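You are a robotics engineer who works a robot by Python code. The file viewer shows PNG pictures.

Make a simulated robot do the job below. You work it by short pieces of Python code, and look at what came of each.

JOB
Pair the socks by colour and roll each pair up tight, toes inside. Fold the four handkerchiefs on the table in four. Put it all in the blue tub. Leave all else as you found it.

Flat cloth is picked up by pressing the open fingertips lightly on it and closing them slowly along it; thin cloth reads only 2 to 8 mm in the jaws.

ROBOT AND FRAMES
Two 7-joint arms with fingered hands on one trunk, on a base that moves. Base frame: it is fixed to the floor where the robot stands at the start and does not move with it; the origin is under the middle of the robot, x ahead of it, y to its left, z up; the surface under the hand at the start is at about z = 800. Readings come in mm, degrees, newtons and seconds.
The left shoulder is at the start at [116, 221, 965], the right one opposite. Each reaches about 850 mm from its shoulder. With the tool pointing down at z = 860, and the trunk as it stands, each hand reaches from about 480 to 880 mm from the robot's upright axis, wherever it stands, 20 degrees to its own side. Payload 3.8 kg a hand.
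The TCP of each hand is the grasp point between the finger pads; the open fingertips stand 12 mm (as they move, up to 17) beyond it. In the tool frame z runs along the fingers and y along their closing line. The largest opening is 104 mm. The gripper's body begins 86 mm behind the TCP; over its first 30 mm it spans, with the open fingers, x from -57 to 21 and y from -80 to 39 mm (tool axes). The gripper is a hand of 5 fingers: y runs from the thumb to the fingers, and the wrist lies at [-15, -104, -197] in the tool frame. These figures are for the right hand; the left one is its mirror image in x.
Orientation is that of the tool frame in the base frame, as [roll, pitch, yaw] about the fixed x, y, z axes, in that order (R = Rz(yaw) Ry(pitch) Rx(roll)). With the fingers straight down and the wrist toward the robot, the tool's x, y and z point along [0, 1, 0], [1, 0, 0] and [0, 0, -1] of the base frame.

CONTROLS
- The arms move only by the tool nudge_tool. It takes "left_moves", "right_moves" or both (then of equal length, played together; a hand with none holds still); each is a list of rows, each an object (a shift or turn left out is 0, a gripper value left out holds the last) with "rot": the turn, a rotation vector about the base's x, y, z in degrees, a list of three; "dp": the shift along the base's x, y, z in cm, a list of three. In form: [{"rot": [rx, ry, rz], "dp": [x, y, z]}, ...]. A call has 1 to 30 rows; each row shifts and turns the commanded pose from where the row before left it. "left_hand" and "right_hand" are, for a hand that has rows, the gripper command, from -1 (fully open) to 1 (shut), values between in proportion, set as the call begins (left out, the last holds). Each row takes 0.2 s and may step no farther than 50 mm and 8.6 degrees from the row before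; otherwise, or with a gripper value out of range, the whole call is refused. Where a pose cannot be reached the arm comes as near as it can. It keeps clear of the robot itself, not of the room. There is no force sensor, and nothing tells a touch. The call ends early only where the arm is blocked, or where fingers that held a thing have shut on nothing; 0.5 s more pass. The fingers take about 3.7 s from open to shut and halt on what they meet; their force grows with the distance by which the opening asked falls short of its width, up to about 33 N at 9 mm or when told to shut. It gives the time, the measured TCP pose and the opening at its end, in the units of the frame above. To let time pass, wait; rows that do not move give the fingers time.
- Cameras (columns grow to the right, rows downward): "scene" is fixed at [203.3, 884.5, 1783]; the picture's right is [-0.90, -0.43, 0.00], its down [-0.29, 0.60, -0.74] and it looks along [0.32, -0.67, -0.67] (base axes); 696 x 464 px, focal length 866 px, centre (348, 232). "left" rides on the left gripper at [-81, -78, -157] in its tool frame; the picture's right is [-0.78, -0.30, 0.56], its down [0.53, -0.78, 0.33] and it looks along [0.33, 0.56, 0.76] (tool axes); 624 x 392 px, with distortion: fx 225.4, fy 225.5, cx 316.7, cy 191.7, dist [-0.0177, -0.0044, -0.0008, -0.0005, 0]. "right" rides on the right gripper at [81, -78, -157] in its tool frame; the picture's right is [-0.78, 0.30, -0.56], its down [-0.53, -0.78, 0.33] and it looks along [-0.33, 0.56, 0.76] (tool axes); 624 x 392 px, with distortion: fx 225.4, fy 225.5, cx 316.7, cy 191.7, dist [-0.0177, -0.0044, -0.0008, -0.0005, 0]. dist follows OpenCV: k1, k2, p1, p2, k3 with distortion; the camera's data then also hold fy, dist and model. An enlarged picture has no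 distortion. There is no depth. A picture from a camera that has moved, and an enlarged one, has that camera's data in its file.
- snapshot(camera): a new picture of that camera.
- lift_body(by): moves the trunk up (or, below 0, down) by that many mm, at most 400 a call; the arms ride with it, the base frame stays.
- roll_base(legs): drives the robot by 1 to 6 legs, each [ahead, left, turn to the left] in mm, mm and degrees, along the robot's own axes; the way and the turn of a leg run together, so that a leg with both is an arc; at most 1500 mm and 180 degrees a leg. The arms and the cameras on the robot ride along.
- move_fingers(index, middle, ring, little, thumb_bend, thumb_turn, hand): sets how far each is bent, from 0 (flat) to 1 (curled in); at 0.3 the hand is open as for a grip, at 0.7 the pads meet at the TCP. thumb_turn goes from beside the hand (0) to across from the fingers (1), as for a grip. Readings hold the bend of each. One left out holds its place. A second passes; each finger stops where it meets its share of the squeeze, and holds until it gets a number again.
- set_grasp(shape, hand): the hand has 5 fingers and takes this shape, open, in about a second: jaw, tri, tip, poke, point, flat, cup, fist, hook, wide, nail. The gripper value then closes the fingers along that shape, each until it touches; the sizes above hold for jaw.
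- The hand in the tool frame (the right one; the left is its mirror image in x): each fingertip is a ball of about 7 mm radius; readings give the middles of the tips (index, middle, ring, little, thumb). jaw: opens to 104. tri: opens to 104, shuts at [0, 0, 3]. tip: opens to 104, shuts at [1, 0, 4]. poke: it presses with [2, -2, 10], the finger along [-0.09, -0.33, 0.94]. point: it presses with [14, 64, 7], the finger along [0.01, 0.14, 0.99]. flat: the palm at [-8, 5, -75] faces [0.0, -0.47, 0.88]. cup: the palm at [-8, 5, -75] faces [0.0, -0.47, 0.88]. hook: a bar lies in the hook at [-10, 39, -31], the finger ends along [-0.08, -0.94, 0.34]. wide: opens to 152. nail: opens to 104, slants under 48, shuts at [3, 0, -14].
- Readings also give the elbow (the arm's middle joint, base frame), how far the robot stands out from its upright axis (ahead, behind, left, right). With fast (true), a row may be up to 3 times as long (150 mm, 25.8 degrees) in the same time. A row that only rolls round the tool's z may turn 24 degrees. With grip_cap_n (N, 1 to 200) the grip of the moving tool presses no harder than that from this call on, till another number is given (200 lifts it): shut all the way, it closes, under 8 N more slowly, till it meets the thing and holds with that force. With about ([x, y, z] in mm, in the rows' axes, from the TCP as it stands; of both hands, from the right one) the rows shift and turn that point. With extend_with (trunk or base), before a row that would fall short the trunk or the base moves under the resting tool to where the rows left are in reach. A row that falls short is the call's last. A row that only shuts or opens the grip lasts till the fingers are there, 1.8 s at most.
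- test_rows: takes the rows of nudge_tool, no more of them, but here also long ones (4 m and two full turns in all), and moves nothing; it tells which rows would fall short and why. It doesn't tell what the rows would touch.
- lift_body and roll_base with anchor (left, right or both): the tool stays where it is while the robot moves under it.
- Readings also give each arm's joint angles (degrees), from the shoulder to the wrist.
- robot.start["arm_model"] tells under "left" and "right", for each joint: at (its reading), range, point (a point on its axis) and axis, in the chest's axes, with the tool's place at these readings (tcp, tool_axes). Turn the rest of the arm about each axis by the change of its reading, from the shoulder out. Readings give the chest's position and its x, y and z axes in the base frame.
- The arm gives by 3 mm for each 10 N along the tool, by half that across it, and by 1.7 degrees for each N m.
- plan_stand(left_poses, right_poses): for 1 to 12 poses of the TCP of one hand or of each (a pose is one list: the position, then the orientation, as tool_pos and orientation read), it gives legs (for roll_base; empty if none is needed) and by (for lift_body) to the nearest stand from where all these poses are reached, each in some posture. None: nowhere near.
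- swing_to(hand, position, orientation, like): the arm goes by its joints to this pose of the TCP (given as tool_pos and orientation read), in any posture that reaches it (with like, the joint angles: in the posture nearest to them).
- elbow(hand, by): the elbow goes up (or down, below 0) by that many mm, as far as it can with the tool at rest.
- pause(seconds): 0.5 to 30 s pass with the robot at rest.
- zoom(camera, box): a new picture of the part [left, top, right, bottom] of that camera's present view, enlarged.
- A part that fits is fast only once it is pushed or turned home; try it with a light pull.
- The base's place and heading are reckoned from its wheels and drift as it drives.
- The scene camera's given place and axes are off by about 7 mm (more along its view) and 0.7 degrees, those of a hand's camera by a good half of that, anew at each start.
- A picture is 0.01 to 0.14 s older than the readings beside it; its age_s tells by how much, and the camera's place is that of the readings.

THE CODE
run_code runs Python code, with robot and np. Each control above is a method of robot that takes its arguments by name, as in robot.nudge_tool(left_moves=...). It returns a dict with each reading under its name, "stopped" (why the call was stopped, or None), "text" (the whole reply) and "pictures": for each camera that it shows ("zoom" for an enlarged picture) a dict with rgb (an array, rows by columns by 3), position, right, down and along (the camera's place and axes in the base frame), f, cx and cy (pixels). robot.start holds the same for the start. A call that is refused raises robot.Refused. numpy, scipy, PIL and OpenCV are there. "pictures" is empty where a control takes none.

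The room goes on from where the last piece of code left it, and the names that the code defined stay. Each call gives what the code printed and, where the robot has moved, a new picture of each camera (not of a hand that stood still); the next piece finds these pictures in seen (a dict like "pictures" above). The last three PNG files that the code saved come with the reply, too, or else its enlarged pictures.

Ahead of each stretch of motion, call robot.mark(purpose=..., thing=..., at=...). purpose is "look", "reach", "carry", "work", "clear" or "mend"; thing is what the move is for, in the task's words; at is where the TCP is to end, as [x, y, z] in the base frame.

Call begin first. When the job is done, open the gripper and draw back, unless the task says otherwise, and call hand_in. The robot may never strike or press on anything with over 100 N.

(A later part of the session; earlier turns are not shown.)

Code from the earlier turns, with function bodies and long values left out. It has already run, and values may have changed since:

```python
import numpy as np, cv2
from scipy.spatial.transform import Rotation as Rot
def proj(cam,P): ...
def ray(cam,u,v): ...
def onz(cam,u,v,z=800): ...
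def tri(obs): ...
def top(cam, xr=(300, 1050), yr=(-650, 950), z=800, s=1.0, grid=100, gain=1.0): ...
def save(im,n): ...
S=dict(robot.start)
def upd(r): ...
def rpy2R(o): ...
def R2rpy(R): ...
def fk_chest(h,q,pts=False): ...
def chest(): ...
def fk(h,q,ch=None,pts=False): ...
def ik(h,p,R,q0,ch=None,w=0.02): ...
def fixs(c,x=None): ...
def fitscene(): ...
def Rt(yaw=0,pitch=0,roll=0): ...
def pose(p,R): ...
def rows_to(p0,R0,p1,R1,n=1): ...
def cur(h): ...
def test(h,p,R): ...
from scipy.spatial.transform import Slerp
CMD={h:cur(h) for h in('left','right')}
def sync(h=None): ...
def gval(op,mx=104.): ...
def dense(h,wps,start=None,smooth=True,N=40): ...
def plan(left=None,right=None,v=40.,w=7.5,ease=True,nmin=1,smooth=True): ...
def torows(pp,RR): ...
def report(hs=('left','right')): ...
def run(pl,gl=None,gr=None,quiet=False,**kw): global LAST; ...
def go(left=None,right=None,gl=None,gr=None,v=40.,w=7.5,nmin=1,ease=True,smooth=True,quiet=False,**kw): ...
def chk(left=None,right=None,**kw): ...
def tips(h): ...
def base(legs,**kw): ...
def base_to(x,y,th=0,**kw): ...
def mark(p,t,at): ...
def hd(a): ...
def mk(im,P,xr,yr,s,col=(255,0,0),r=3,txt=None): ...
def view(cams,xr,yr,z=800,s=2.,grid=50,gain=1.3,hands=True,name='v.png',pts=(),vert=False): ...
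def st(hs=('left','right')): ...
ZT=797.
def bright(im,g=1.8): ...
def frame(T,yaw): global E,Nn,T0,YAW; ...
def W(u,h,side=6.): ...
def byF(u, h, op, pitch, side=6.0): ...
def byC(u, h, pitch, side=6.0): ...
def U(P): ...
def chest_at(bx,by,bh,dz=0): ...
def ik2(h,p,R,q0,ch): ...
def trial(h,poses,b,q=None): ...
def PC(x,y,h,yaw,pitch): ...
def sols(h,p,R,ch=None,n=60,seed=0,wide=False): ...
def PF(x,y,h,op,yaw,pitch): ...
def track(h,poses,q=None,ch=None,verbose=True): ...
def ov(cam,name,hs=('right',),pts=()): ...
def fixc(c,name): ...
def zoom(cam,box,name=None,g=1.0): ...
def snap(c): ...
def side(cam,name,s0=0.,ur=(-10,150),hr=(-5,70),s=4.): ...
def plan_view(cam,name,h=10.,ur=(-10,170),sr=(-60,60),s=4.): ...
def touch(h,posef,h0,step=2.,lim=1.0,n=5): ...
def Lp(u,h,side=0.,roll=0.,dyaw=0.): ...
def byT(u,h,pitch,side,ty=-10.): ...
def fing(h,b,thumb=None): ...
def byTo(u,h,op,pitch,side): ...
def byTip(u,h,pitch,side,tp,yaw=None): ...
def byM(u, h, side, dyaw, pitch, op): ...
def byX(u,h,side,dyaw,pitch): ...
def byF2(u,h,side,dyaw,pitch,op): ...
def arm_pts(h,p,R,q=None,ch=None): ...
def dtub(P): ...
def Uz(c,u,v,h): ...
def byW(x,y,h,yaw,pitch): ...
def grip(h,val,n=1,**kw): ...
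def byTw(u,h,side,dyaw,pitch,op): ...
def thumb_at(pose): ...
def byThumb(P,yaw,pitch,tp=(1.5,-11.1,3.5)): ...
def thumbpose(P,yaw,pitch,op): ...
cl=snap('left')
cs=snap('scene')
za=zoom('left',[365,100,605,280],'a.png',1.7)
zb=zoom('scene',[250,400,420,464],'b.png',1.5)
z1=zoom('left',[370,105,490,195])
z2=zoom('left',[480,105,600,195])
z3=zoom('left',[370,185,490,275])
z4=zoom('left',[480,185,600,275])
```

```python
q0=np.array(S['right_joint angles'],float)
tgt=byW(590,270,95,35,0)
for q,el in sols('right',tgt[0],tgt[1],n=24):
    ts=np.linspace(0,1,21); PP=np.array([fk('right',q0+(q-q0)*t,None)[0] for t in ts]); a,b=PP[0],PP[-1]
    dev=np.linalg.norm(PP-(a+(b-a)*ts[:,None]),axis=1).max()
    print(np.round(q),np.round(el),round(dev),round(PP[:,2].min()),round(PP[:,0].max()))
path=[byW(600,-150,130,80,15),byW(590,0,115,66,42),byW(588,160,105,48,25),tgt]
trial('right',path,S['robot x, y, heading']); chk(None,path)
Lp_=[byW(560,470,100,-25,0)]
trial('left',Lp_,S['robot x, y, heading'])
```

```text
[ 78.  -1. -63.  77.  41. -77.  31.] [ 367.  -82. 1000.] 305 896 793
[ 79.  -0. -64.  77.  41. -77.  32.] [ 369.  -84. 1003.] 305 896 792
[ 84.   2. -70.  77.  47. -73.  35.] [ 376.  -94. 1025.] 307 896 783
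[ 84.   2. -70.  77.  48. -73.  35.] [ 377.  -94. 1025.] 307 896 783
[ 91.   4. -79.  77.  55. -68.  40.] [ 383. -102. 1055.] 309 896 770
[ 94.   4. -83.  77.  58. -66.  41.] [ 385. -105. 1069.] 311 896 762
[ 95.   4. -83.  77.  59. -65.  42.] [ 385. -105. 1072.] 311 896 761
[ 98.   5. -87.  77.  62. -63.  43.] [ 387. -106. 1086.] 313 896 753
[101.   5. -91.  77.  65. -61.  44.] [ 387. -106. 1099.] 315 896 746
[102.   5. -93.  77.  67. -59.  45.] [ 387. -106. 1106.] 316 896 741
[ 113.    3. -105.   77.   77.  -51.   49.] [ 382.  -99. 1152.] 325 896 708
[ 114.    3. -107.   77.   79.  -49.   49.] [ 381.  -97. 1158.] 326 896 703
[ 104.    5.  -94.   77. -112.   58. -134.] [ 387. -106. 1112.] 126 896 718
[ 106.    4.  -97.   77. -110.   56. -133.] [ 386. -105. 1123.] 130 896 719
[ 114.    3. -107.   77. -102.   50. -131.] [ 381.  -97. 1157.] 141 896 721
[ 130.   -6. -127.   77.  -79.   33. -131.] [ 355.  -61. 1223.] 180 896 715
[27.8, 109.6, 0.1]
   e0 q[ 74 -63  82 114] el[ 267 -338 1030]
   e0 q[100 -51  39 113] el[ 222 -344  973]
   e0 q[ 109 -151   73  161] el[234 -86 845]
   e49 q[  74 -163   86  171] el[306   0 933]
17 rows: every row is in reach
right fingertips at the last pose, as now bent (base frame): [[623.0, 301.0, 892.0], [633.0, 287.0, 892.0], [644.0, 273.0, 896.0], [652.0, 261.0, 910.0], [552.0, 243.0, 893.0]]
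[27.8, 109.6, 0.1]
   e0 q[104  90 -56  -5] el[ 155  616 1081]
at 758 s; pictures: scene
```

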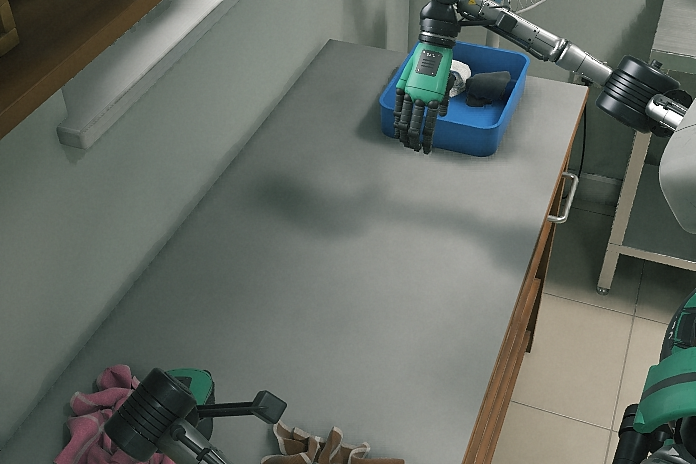

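```python
path=[byW(600,-150,130,80,15),byW(590,0,115,66,42),byW(592,160,105,48,25),byW(596,265,95,25,0)]
pl,Rl=CMD['left']; 
def lerp_pose(a,b,t): return (a[0]+(b[0]-a[0])*t, Slerp([0,1],Rot.from_matrix([a[1],b[1]]))(t).as_matrix())
Lt=byW(560,478,100,-15,0)
Lw=[lerp_pose((pl,Rl),Lt,t) for t in (.25,.5,.75,1.)]
mark('reach','brown handkerchief: far corners',path[-1][0])
if chk(Lw,path): go(Lw,path,gl=gval(40),gr=gval(40),v=42,w=8,grip_cap_n=12)
za=zoom('right',[170,130,430,330],'a.png',1.6)
zb=zoom('left',[230,130,490,330],'b.png',1.6)
```

```text
18 rows: every row is in reach
left fingertips at the last pose, as now bent (base frame): [[599.0, 460.0, 897.0], [603.0, 477.0, 897.0], [607.0, 492.0, 901.0], [613.0, 507.0, 914.0], [518.0, 488.0, 898.0]]
right fingertips at the last pose, as now bent (base frame): [[634.0, 289.0, 892.0], [641.0, 274.0, 892.0], [650.0, 259.0, 896.0], [656.0, 245.0, 910.0], [554.0, 245.0, 893.0]]
left: tcp [560.  476.4 901.6] err [ 0.  -1.6  0.6] rot [ 0.   0.  -0.2] open 40.0 elbow [ 148.  616. 1083.] q [ 66  84 -52 108  82 -56   9]
right: tcp [596.3 264.6 895.9] err [ 0.3 -0.4 -0.1] rot [-0.  -0.1  0. ] open 40.6 elbow [ 368.  -73. 1196.] q [ 123   -3 -118   77   85  -46   63]
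at 764 s; pictures: scene, right, left, a.png, b.png
```

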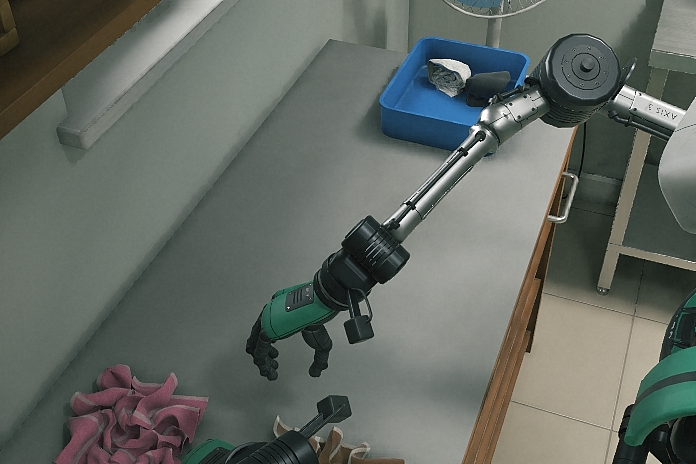

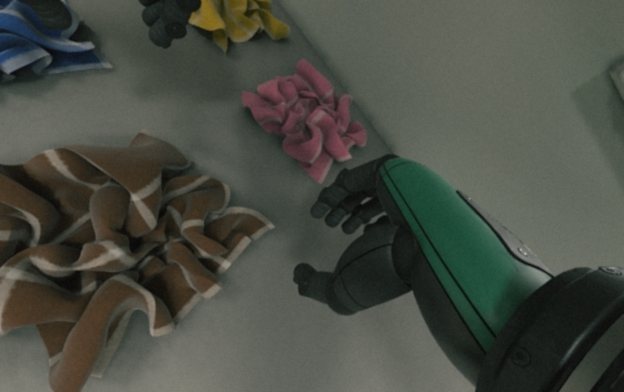

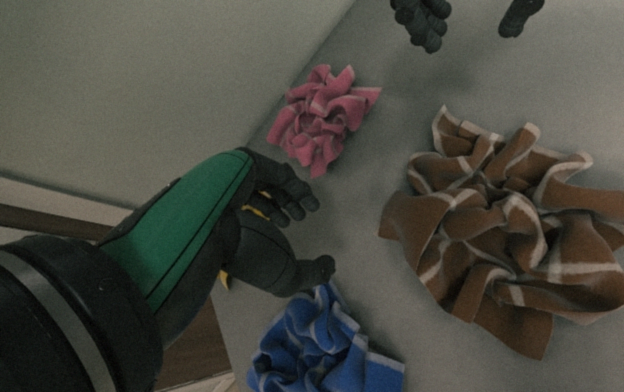

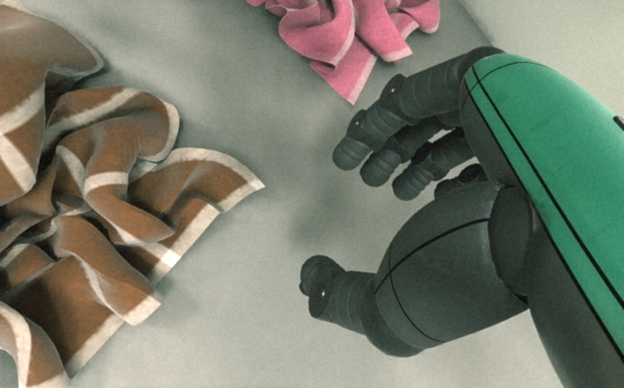

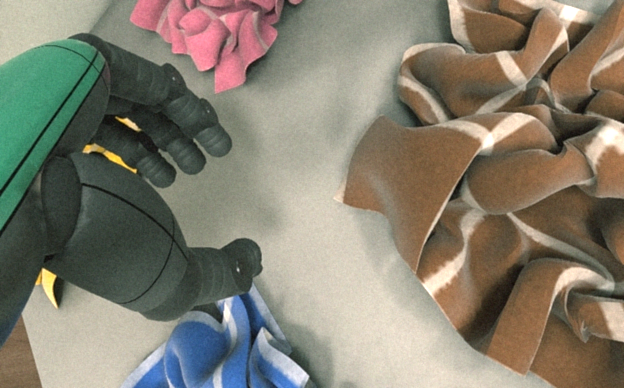

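```python
def quad(zs,name,g=1.8):
    ims=[bright(z['rgb'],g) for z in zs]
    h=min(i.shape[0] for i in ims); w=min(i.shape[1] for i in ims); ims=[i[:h,:w] for i in ims]
    while len(ims)%2: ims.append(np.zeros_like(ims[0]))
    save(np.concatenate([np.concatenate(ims[i:i+2],1) for i in range(0,len(ims),2)],0),name); print(w,h)
def zat(cam,P,half=45,c=None):
    """enlarge the view of camera cam about the world point P"""
    c=c or snap(cam); u,v=proj(c,np.array(P,float)); H,Wd=c['rgb'].shape[:2]
    hw=half; hh=half*H/Wd; u=np.clip(u,hw,Wd-hw); v=np.clip(v,hh,H-hh)
    return zoom(cam,[u-hw,v-hh,u+hw,v+hh])
cl=snap('left'); cr=snap('right')
Z=[zat('right',[595,305,810],60,cr),zat('left',[595,305,810],55,cl),zat('right',[555,430,810],55,cr),zat('left',[555,430,810],60,cl)]
quad(Z,'a.png')
```

```text
624 388
at 764 s; pictures: a.png
```

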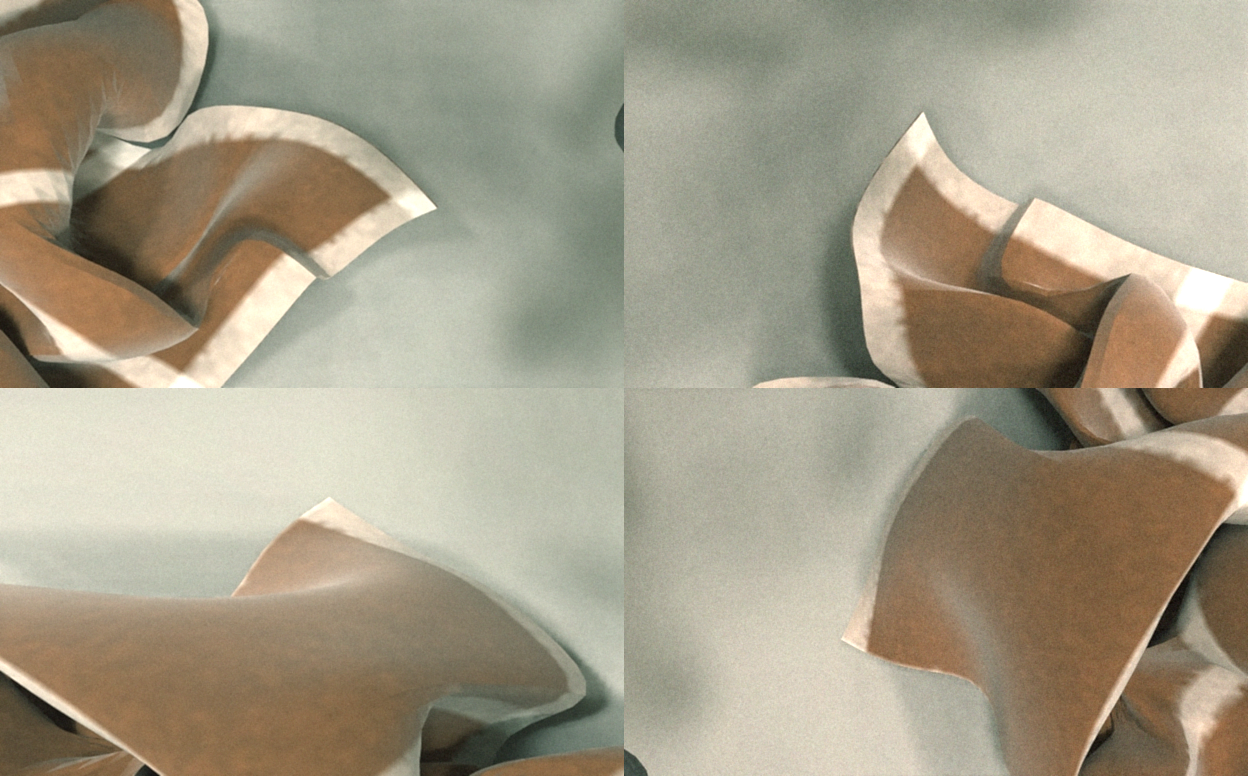

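```python
def T2(Z,i,j,a,b,nm=''):
    """a, b: pixels in the 2x2 sheet"""
    r=tri([(Z[i],a[0]-624*(i%2),a[1]-388*(i//2)),(Z[j],b[0]-624*(j%2),b[1]-388*(j//2))]); print(nm,np.round(r[0],1),np.round(r[1],1)); return r[0]
T2(Z,0,1,(437,208),(923,113),'FR tip'); T2(Z,0,1,(330,278),(1018,203),'FR right edge'); T2(Z,0,1,(290,110),(853,235),'FR far edge'); T2(Z,0,1,(318,277),(1034,198),'FR ridge')
T2(Z,2,3,(330,497),(842,639),'FL tip'); T2(Z,2,3,(585,690),(972,419),'FL far edge'); T2(Z,2,3,(233,596),(975,682),'FL left edge')
```

```text
FR tip [619.6 285.  800.1] [1.6 1.6]
FR right edge [594.9 286.7 785.1] [0.8 0.8]
FR far edge [596.3 323.3 822.1] [0.1 0.1]
FR ridge [588.6 289.4 795.3] [1.2 1.2]
FL tip [570.  456.6 789.2] [1.3 1.3]
FL far edge [582.8 397.6 800. ] [1.9 1.9]
FL left edge [542.6 440.7 792.5] [3.6 3.6]
at 764 s; pictures: none, as the robot has not moved
```

```python
print('FL tip left cam',onz(Z[3],842-624,639-388,799),' right cam',onz(Z[2],330,497-388,799))
print('FR right edge, right cam',onz(Z[0],330,278,799),' left cam',onz(Z[1],1018-624,203,799))
for z in (800,808,816): print('FR tip',z,onz(Z[0],437,208,z),onz(Z[1],923-624,113,z))
zs=zoom('scene',[255,405,320,450],'a.png',1.6)
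```

```text
FL tip left cam [564.64360059 454.80214202 799.        ]  right cam [568.39271965 451.79172956 799.        ]
FR right edge, right cam [590.48489428 288.125034   799.        ]  left cam [587.27082143 293.33799672 799.        ]
FR tip 800 [621.38728338 285.26779752 800.        ] [617.79625918 284.9246704  800.        ]
FR tip 808 [617.36908496 286.05509899 808.        ] [612.91834635 289.03883664 808.        ]
FR tip 816 [613.35088654 286.84240046 816.        ] [608.04043352 293.15300289 816.        ]
at 764 s; pictures: a.png
```

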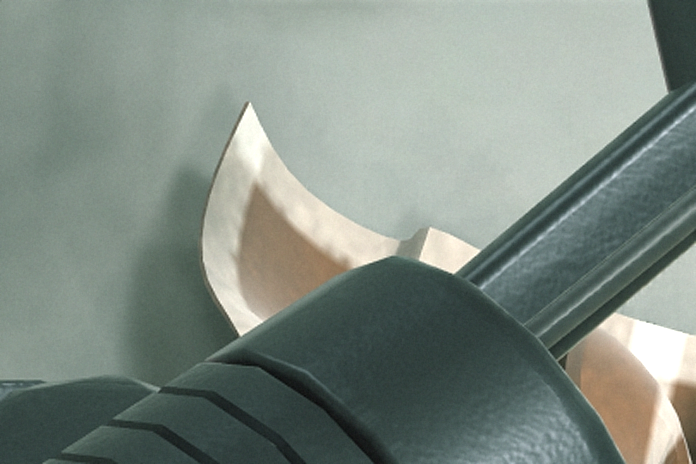

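```python
def tipsH(h): return np.round(np.c_[tips(h)[:,:2],tips(h)[:,2]-ZT],1)[[0,1,4]].tolist()
Lw=[byW(561,440,45,12,0),byW(560,437,7,12,0)]
Rw=[byW(606,297,55,14,-6),byW(606,299,9,14,-6)]
mark('reach','brown handkerchief: far corners',Rw[-1][0])
if chk(Lw,Rw): go(Lw,Rw,gl=gval(20),gr=gval(30),v=14,w=6)
print(tipsH('left'),tipsH('right'))
cl=snap('left'); cr=snap('right')
Z=[zat('right',cur('right')[0],65,cr),zat('left',cur('right')[0],50,cl),zat('right',cur('left')[0],50,cr),zat('left',cur('left')[0],65,cl)]
quad(Z,'a.png')
```

```text
6 rows: every row is in reach
left fingertips at the last pose, as now bent (base frame): [[587.0, 436.0, 804.0], [584.0, 452.0, 804.0], [582.0, 468.0, 807.0], [580.0, 484.0, 820.0], [532.0, 430.0, 806.0]]
right fingertips at the last pose, as now bent (base frame): [[630.0, 311.0, 803.0], [635.0, 295.0, 803.0], [640.0, 279.0, 807.0], [646.0, 265.0, 819.0], [580.0, 292.0, 810.0]]
left: tcp [559.8 435.9 808.4] err [-0.2 -1.1  0.4] rot [-0.   0.2 -0.1] open 21.4 elbow [ 178.  603. 1044.] q [ 59  74 -59 114  46 -62  58]
right: tcp [606.8 297.8 810.5] err [ 0.4 -1.3  0.5] rot [ 0.1 -0.2  0.1] open 30.2 elbow [ 370.  -19. 1079.] q [  98  -13 -102   53   67  -61   62]
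[[577.3, 433.7, 7.0], [573.6, 450.2, 7.8], [541.8, 432.0, 8.6]] [[626.2, 308.9, 6.9], [630.3, 292.5, 7.1], [583.5, 293.0, 13.4]]
624 388
at 766 s; pictures: scene, right, left, a.png
```

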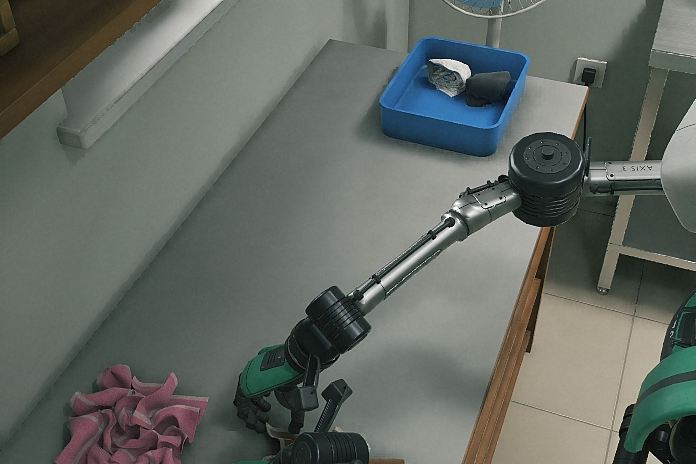

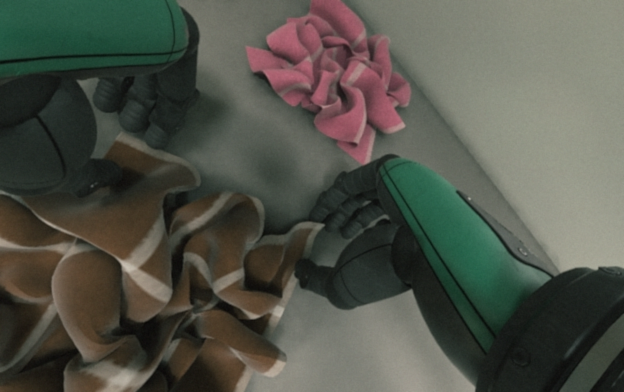

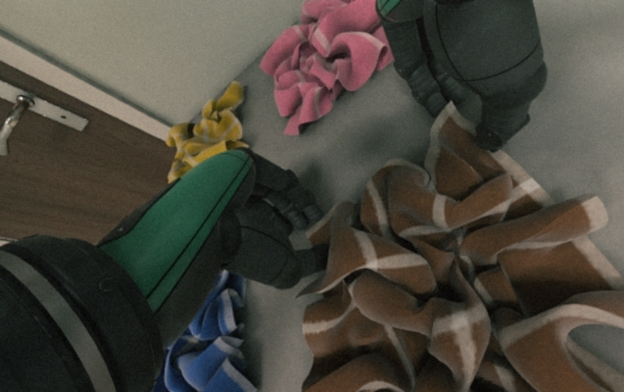

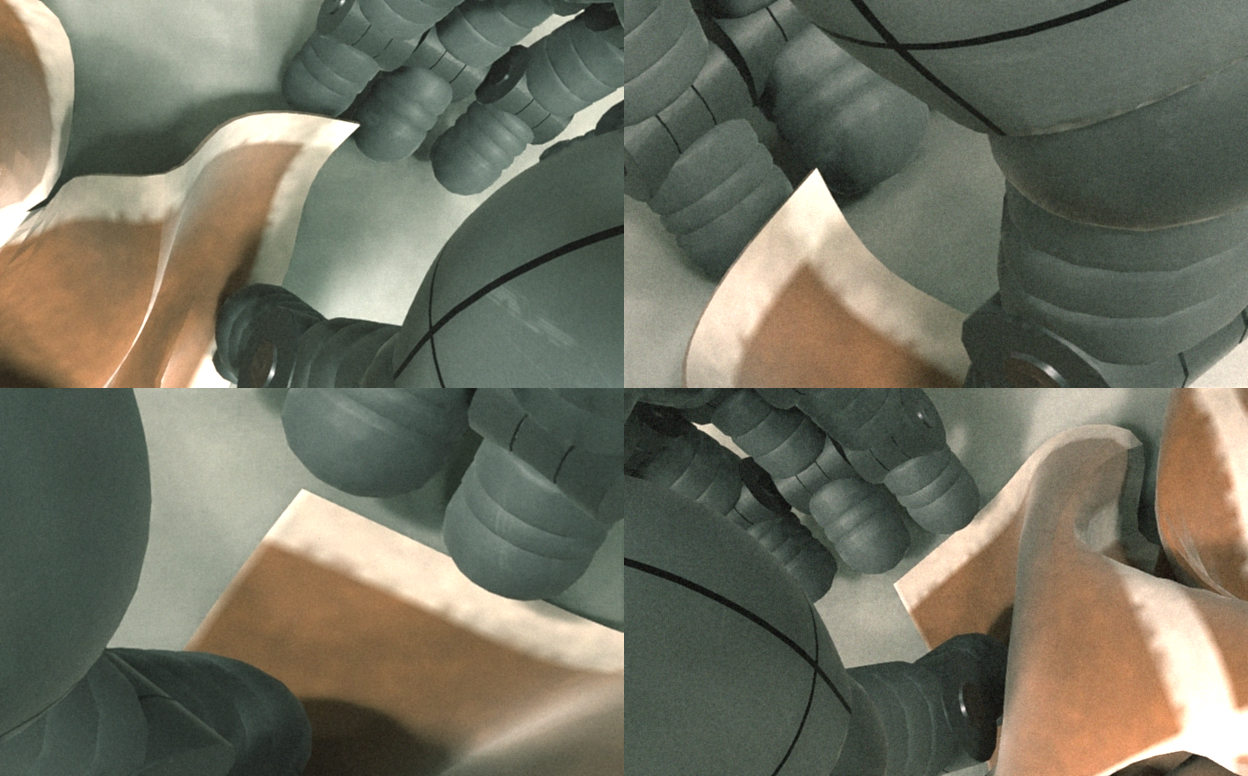

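```python
e0=cur('left')[0][2]-CMD['left'][0][2]
go([byW(560,437,4.5,12,0)],[byW(605,307,9,14,-6)],quiet=True); print('give',cur('left')[0][2]-CMD['left'][0][2]-e0,tipsH('left'))
if cur('left')[0][2]-CMD['left'][0][2]-e0<0.8:
    touch('left',lambda h:byW(560,437,h,12,0),2.5,2.,0.8,3)
cl=snap('left'); cr=snap('right')
Z=[zat('right',cur('right')[0],65,cr),zat('left',cur('right')[0],50,cl),zat('right',cur('left')[0],50,cr),zat('left',cur('left')[0],65,cl)]
quad(Z,'a.png')
```

```text
give 2.2000000000000455 [[577.5, 433.4, 6.8], [573.8, 449.9, 7.5], [542.0, 431.7, 8.3]]
624 388
at 767 s; pictures: scene, right, a.png
```

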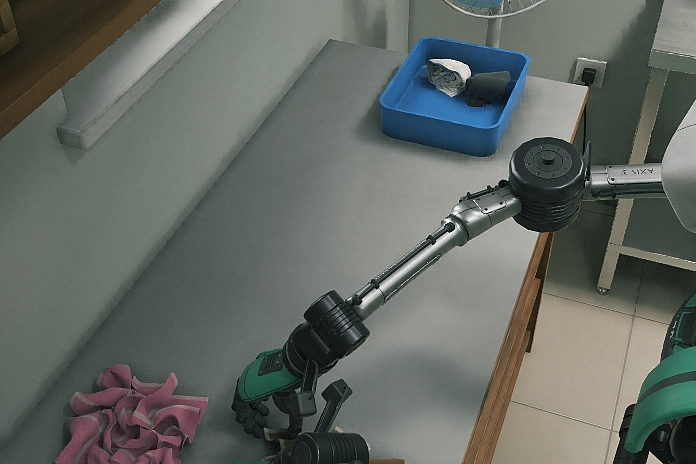

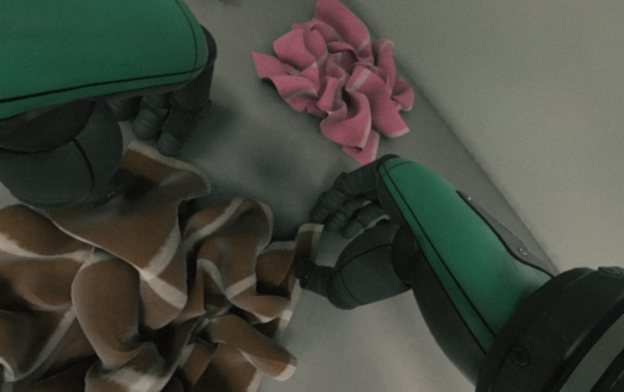

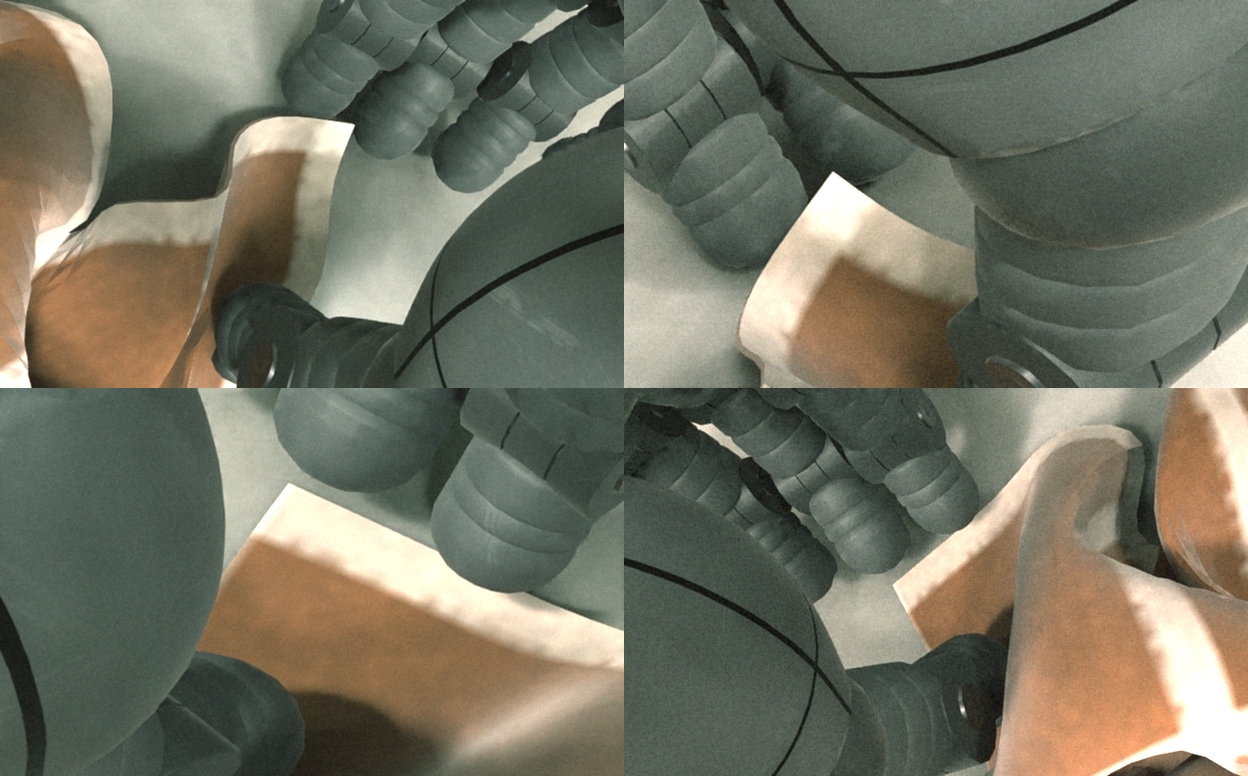

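```python
go([byW(560,437,5.5,12,0)],[byW(605,307,9.5,14,-6)],quiet=True)
def grip2(gl,gr,n=1,**kw):
    r=upd(robot.nudge_tool(left_moves=[{'dp':[0,0,0]}]*n,right_moves=[{'dp':[0,0,0]}]*n,left_hand=gl,right_hand=gr,**kw))
    print(r['stopped'],'openings',S['left_opening'],S['right_opening'])
grip2(1,1,grip_cap_n=12)
print(tipsH('left'),tipsH('right'))
cl=snap('left'); cr=snap('right')
Z=[zat('right',cur('right')[0],65,cr),zat('left',cur('right')[0],50,cl),zat('right',cur('left')[0],50,cr),zat('left',cur('left')[0],65,cl)]
quad(Z,'a.png')
```

```text
None openings 0.0 0.0
[[560.4, 430.7, 8.3], [555.9, 445.9, 7.9], [552.6, 435.7, 9.7]] [[606.7, 310.8, 9.1], [612.1, 297.5, 7.5], [596.8, 303.3, 10.1]]
624 388
at 770 s; pictures: scene, right, left, a.png
```

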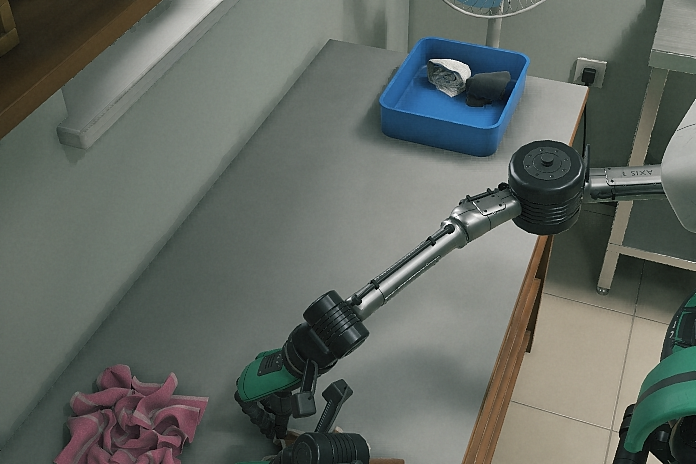

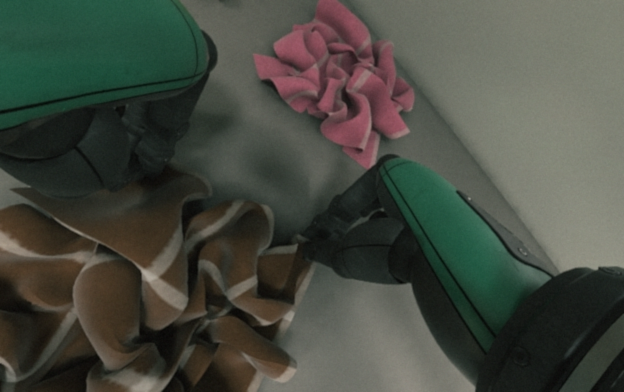

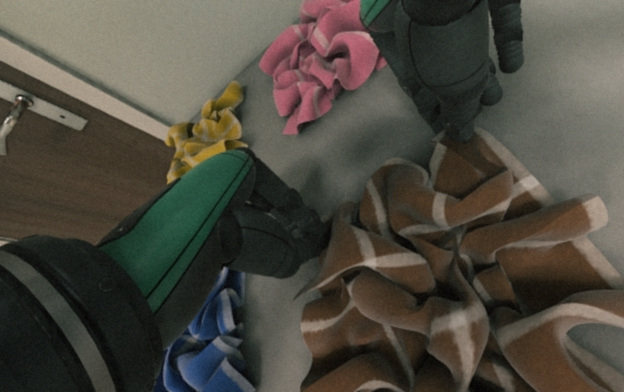

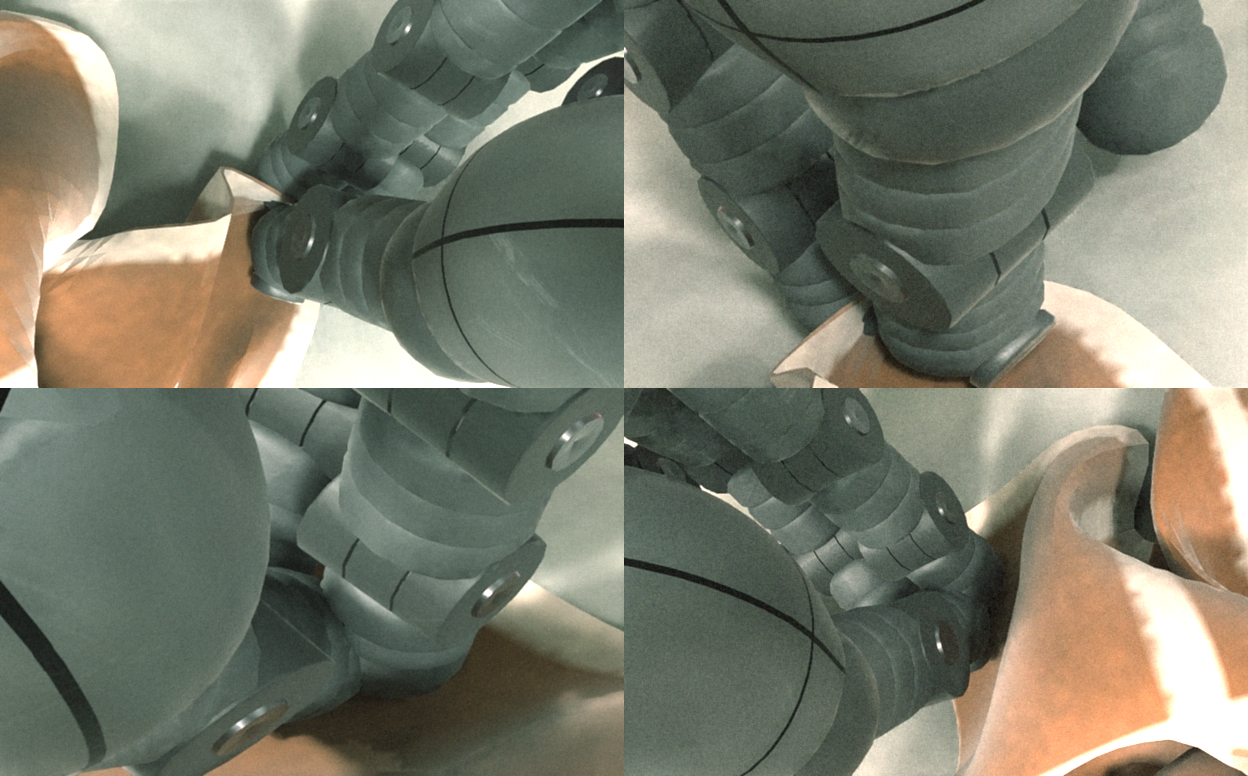

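```python
go([byW(560,437,22,12,0)],[byW(605,307,24,14,-6)],v=10,quiet=True)
cl=snap('left'); cr=snap('right')
Z=[zat('right',cur('right')[0],65,cr),zat('left',cur('right')[0],50,cl),zat('right',cur('left')[0],60,cr),zat('left',cur('left')[0],65,cl)]
quad(Z,'a.png'); print(S['left_opening'],S['right_opening'])
```

```text
624 388
0.0 0.0
at 771 s; pictures: scene, right, left, a.png
```

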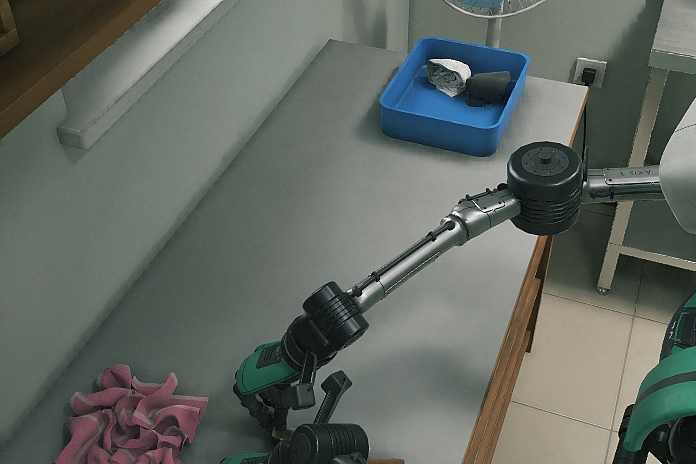

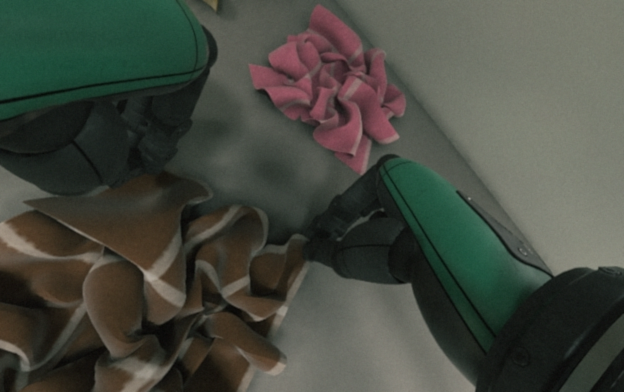

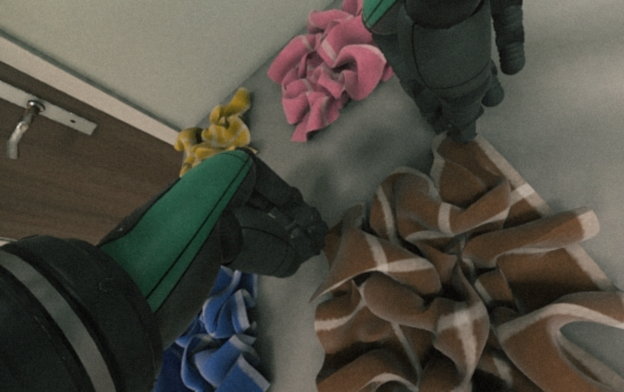

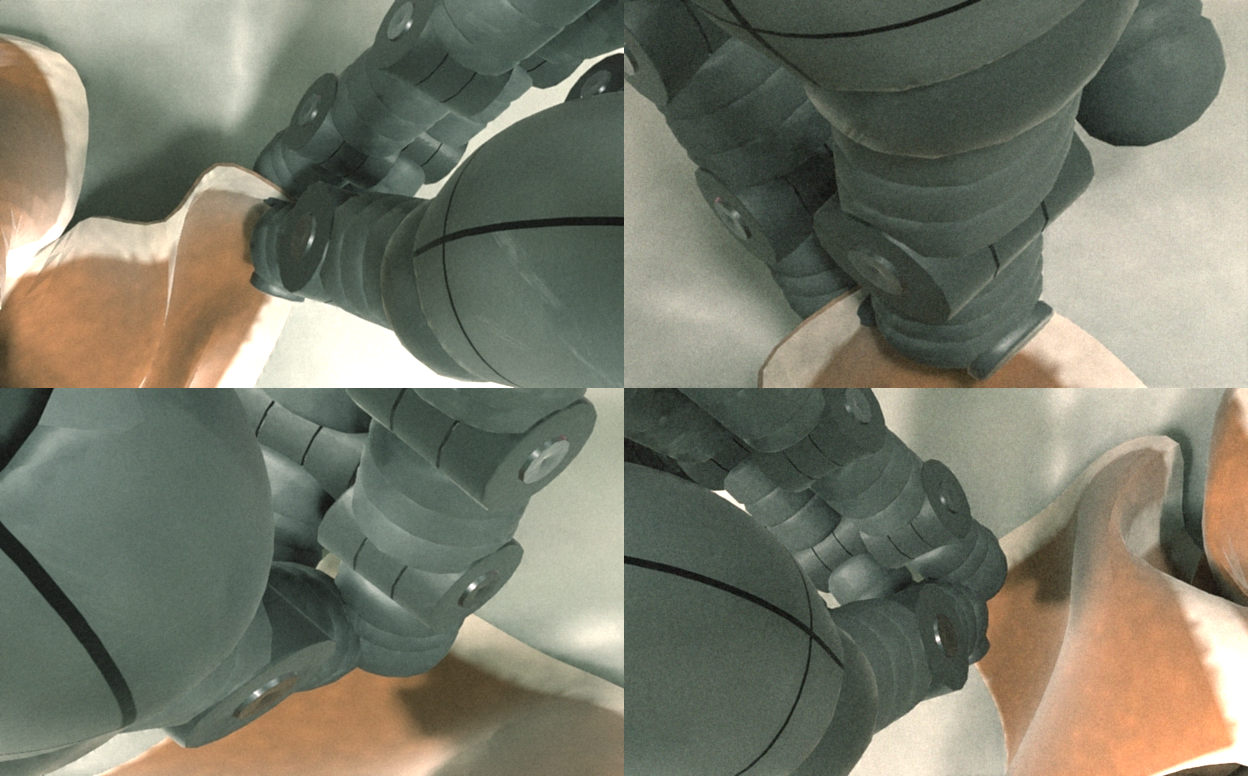

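```python
mark('mend','brown handkerchief: far left corner',byW(555,437,4,12,3)[0])
grip('left',gval(28))
zl=zat('left',cur('left')[0],65)
go([byW(553,436,4,12,3)],None,v=8); print(tipsH('left'))
cl=snap('left'); cr=snap('right')
Z=[zl,zat('left',cur('left')[0],65,cl),zat('right',cur('left')[0],60,cr)]
quad(Z,'a.png')
```

```text
left opening 26.5 [0.59, 0.6, 0.59, 0.6, 0.61, 1.0]
left: tcp [552.8 434.4 809. ] err [ 0.  -1.6  4. ] rot [-0.   0.  -0.1] open 28.0 elbow [ 168.  607. 1048.] q [ 57  77 -60 118  41 -60  62]
[[574.4, 432.8, 9.8], [571.3, 449.4, 9.5], [533.1, 430.1, 9.4]]
624 388
at 773 s; pictures: scene, left, a.png
```

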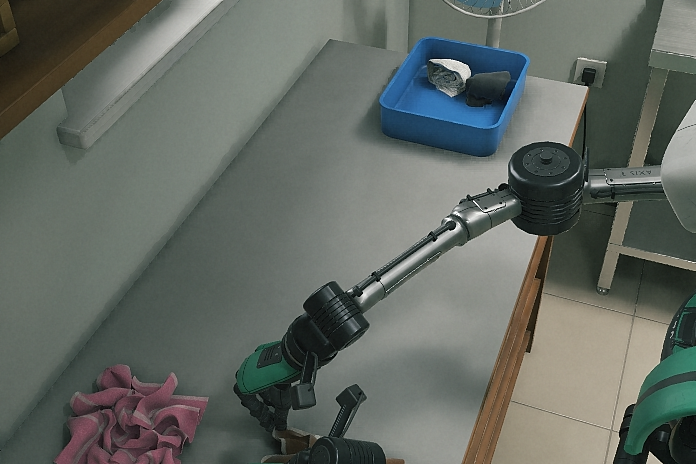

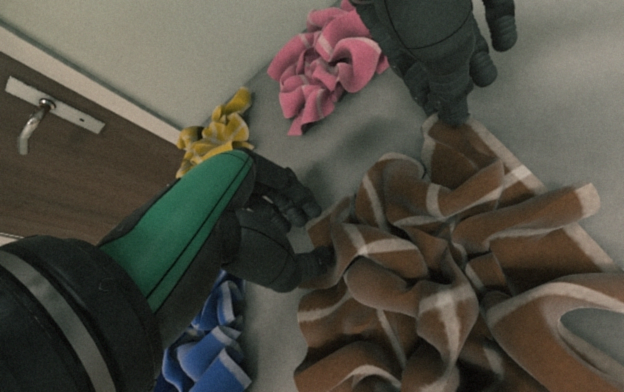

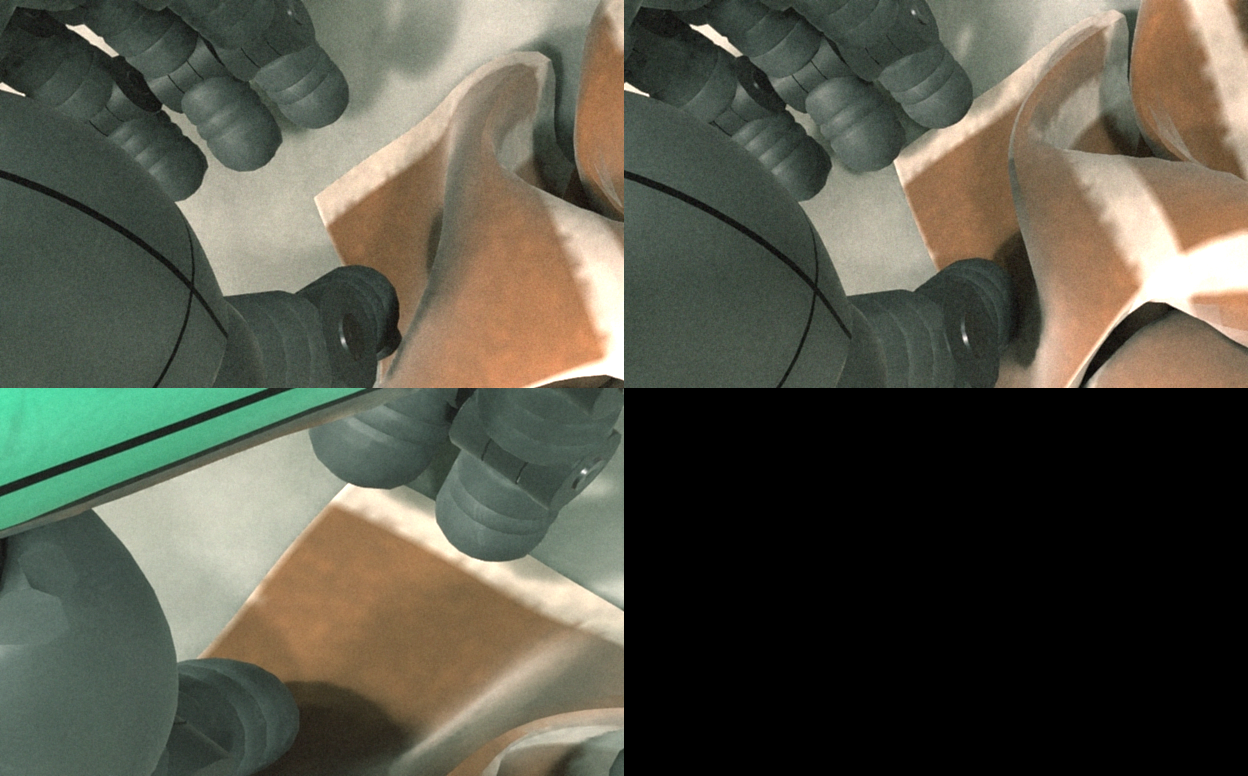

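```python
go([byW(553,436,3.5,12,-2)],None,v=8); print(tipsH('left'))
go([byW(555,436,2.5,12,-2)],None,gl=1,nmin=6,ease=False); print(tipsH('left'))
cl=snap('left'); cr=snap('right')
Z=[zat('left',cur('left')[0],65,cl),zat('right',cur('left')[0],60,cr)]
quad(Z,'a.png')
```

```text
left: tcp [554.1 435.4 808.5] err [ 1.  -0.6  4. ] rot [-0.2 -0.2 -0.1] open 27.0 elbow [ 177.  604. 1044.] q [ 59  75 -59 114  48 -63  57]
[[574.8, 432.5, 7.3], [571.6, 450.1, 7.8], [530.4, 430.4, 8.7]]
left: tcp [556.4 436.  808.9] err [ 1.3 -0.   5.4] rot [-0.1 -0.5  0. ] open 1.1 elbow [ 178.  603. 1043.] q [ 59  75 -59 114  47 -63  57]
[[566.3, 430.8, 6.1], [568.8, 449.7, 8.7], [558.8, 437.5, 10.8]]
624 388
at 777 s; pictures: scene, left, a.png
```

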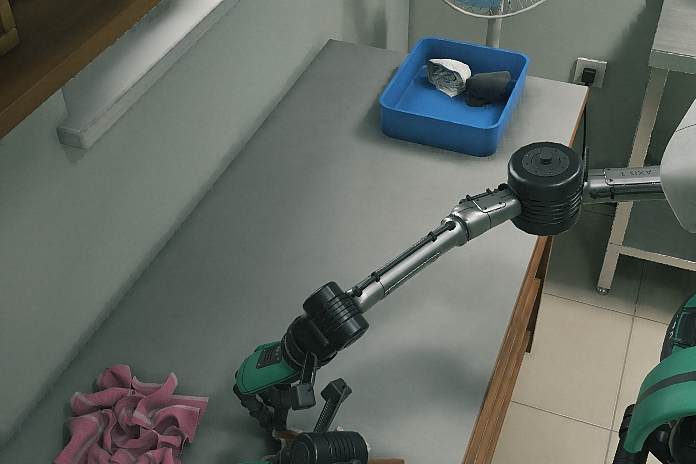

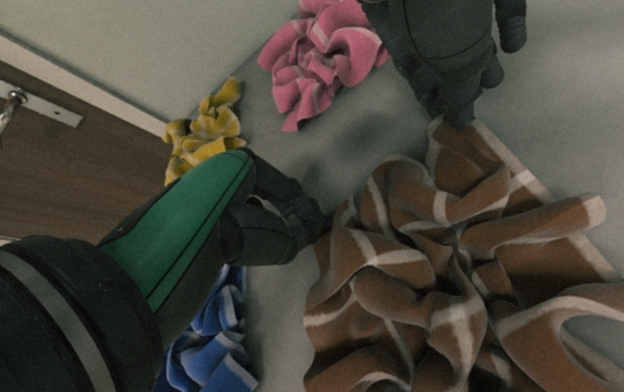

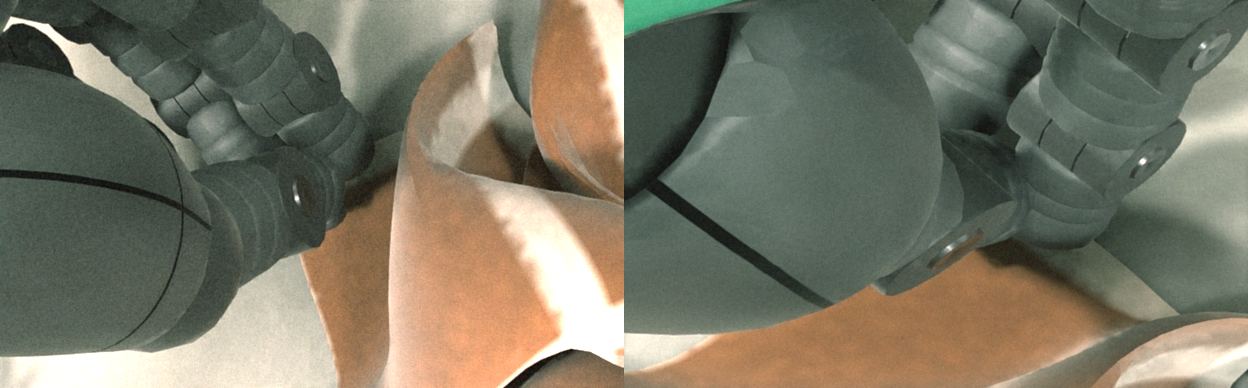

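```python
go([byW(555,436,16,12,0)],None,v=10,quiet=True)
za=zat('left',cur('left')[0],65); zb=zat('right',cur('left')[0],60)
quad([za,zb],'a.png'); print(S['left_opening'],tipsH('left'))
```

```text
624 388
1.2 [[564.2, 430.0, 14.7], [566.5, 448.8, 17.5], [556.5, 436.6, 19.3]]
at 778 s; pictures: scene, left, a.png
```

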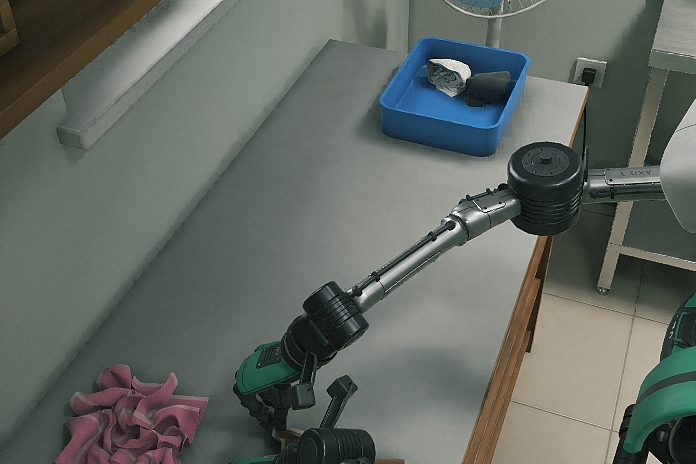

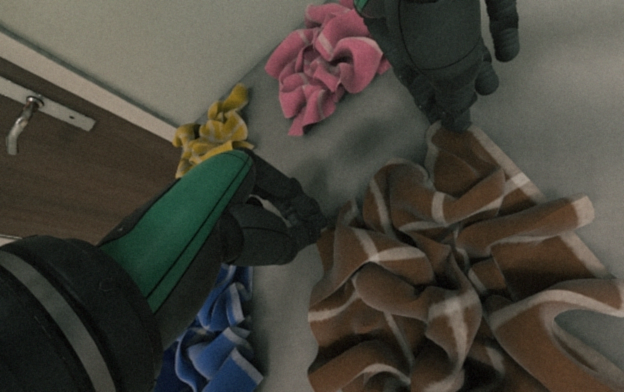

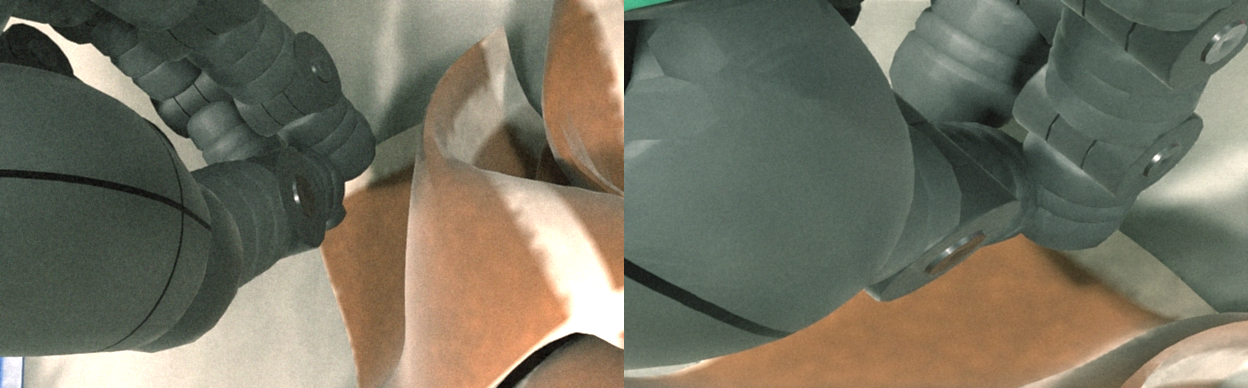

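```python
def byFw(x,y,h,yaw,pitch,op):
    R=Rt(yaw,pitch); return (np.array([x,y,ZT+h])-R@np.array([0,op/2+7,4.]),R)
def byThw(x,y,h,yaw,pitch,op):
    R=Rt(yaw,pitch); return (np.array([x,y,ZT+h])-R@np.array([0,-(op/2+8),3.]),R)
go([byFw(562,438,20,12,-3,40)],None,gl=gval(40),nmin=7,ease=False,quiet=True)
go([byFw(562,438,4,12,-3,40)],None,v=8); print(tipsH('left'))
z0=zat('left',cur('left')[0],70); z1=zat('right',cur('left')[0],70)
go([byFw(546,434.5,4,12,-4,24)],None,gl=gval(24),nmin=4,ease=False); print(tipsH('left'))
z2=zat('left',cur('left')[0],70); z3=zat('right',cur('left')[0],70)
quad([z0,z1,z2,z3],'a.png')
```

```text
left: tcp [535.3 431.4 809.5] err [-0.5 -1.   3.1] rot [ 0.2 -0.2  0.1] open 39.8 elbow [ 168.  608. 1050.] q [ 58  77 -58 118  48 -65  59]
[[562.6, 431.8, 7.3], [558.7, 448.2, 6.1], [507.9, 427.3, 10.5]]
left: tcp [528.9 430.2 808.2] err [ 1.2 -0.4  1.9] rot [ 0.2 -0.3  0.2] open 23.3 elbow [ 166.  609. 1052.] q [ 57  78 -58 119  49 -65  59]
[[542.9, 428.0, 8.7], [542.2, 443.9, 7.6], [521.0, 427.0, 12.6]]
624 388
at 782 s; pictures: scene, left, a.png
```

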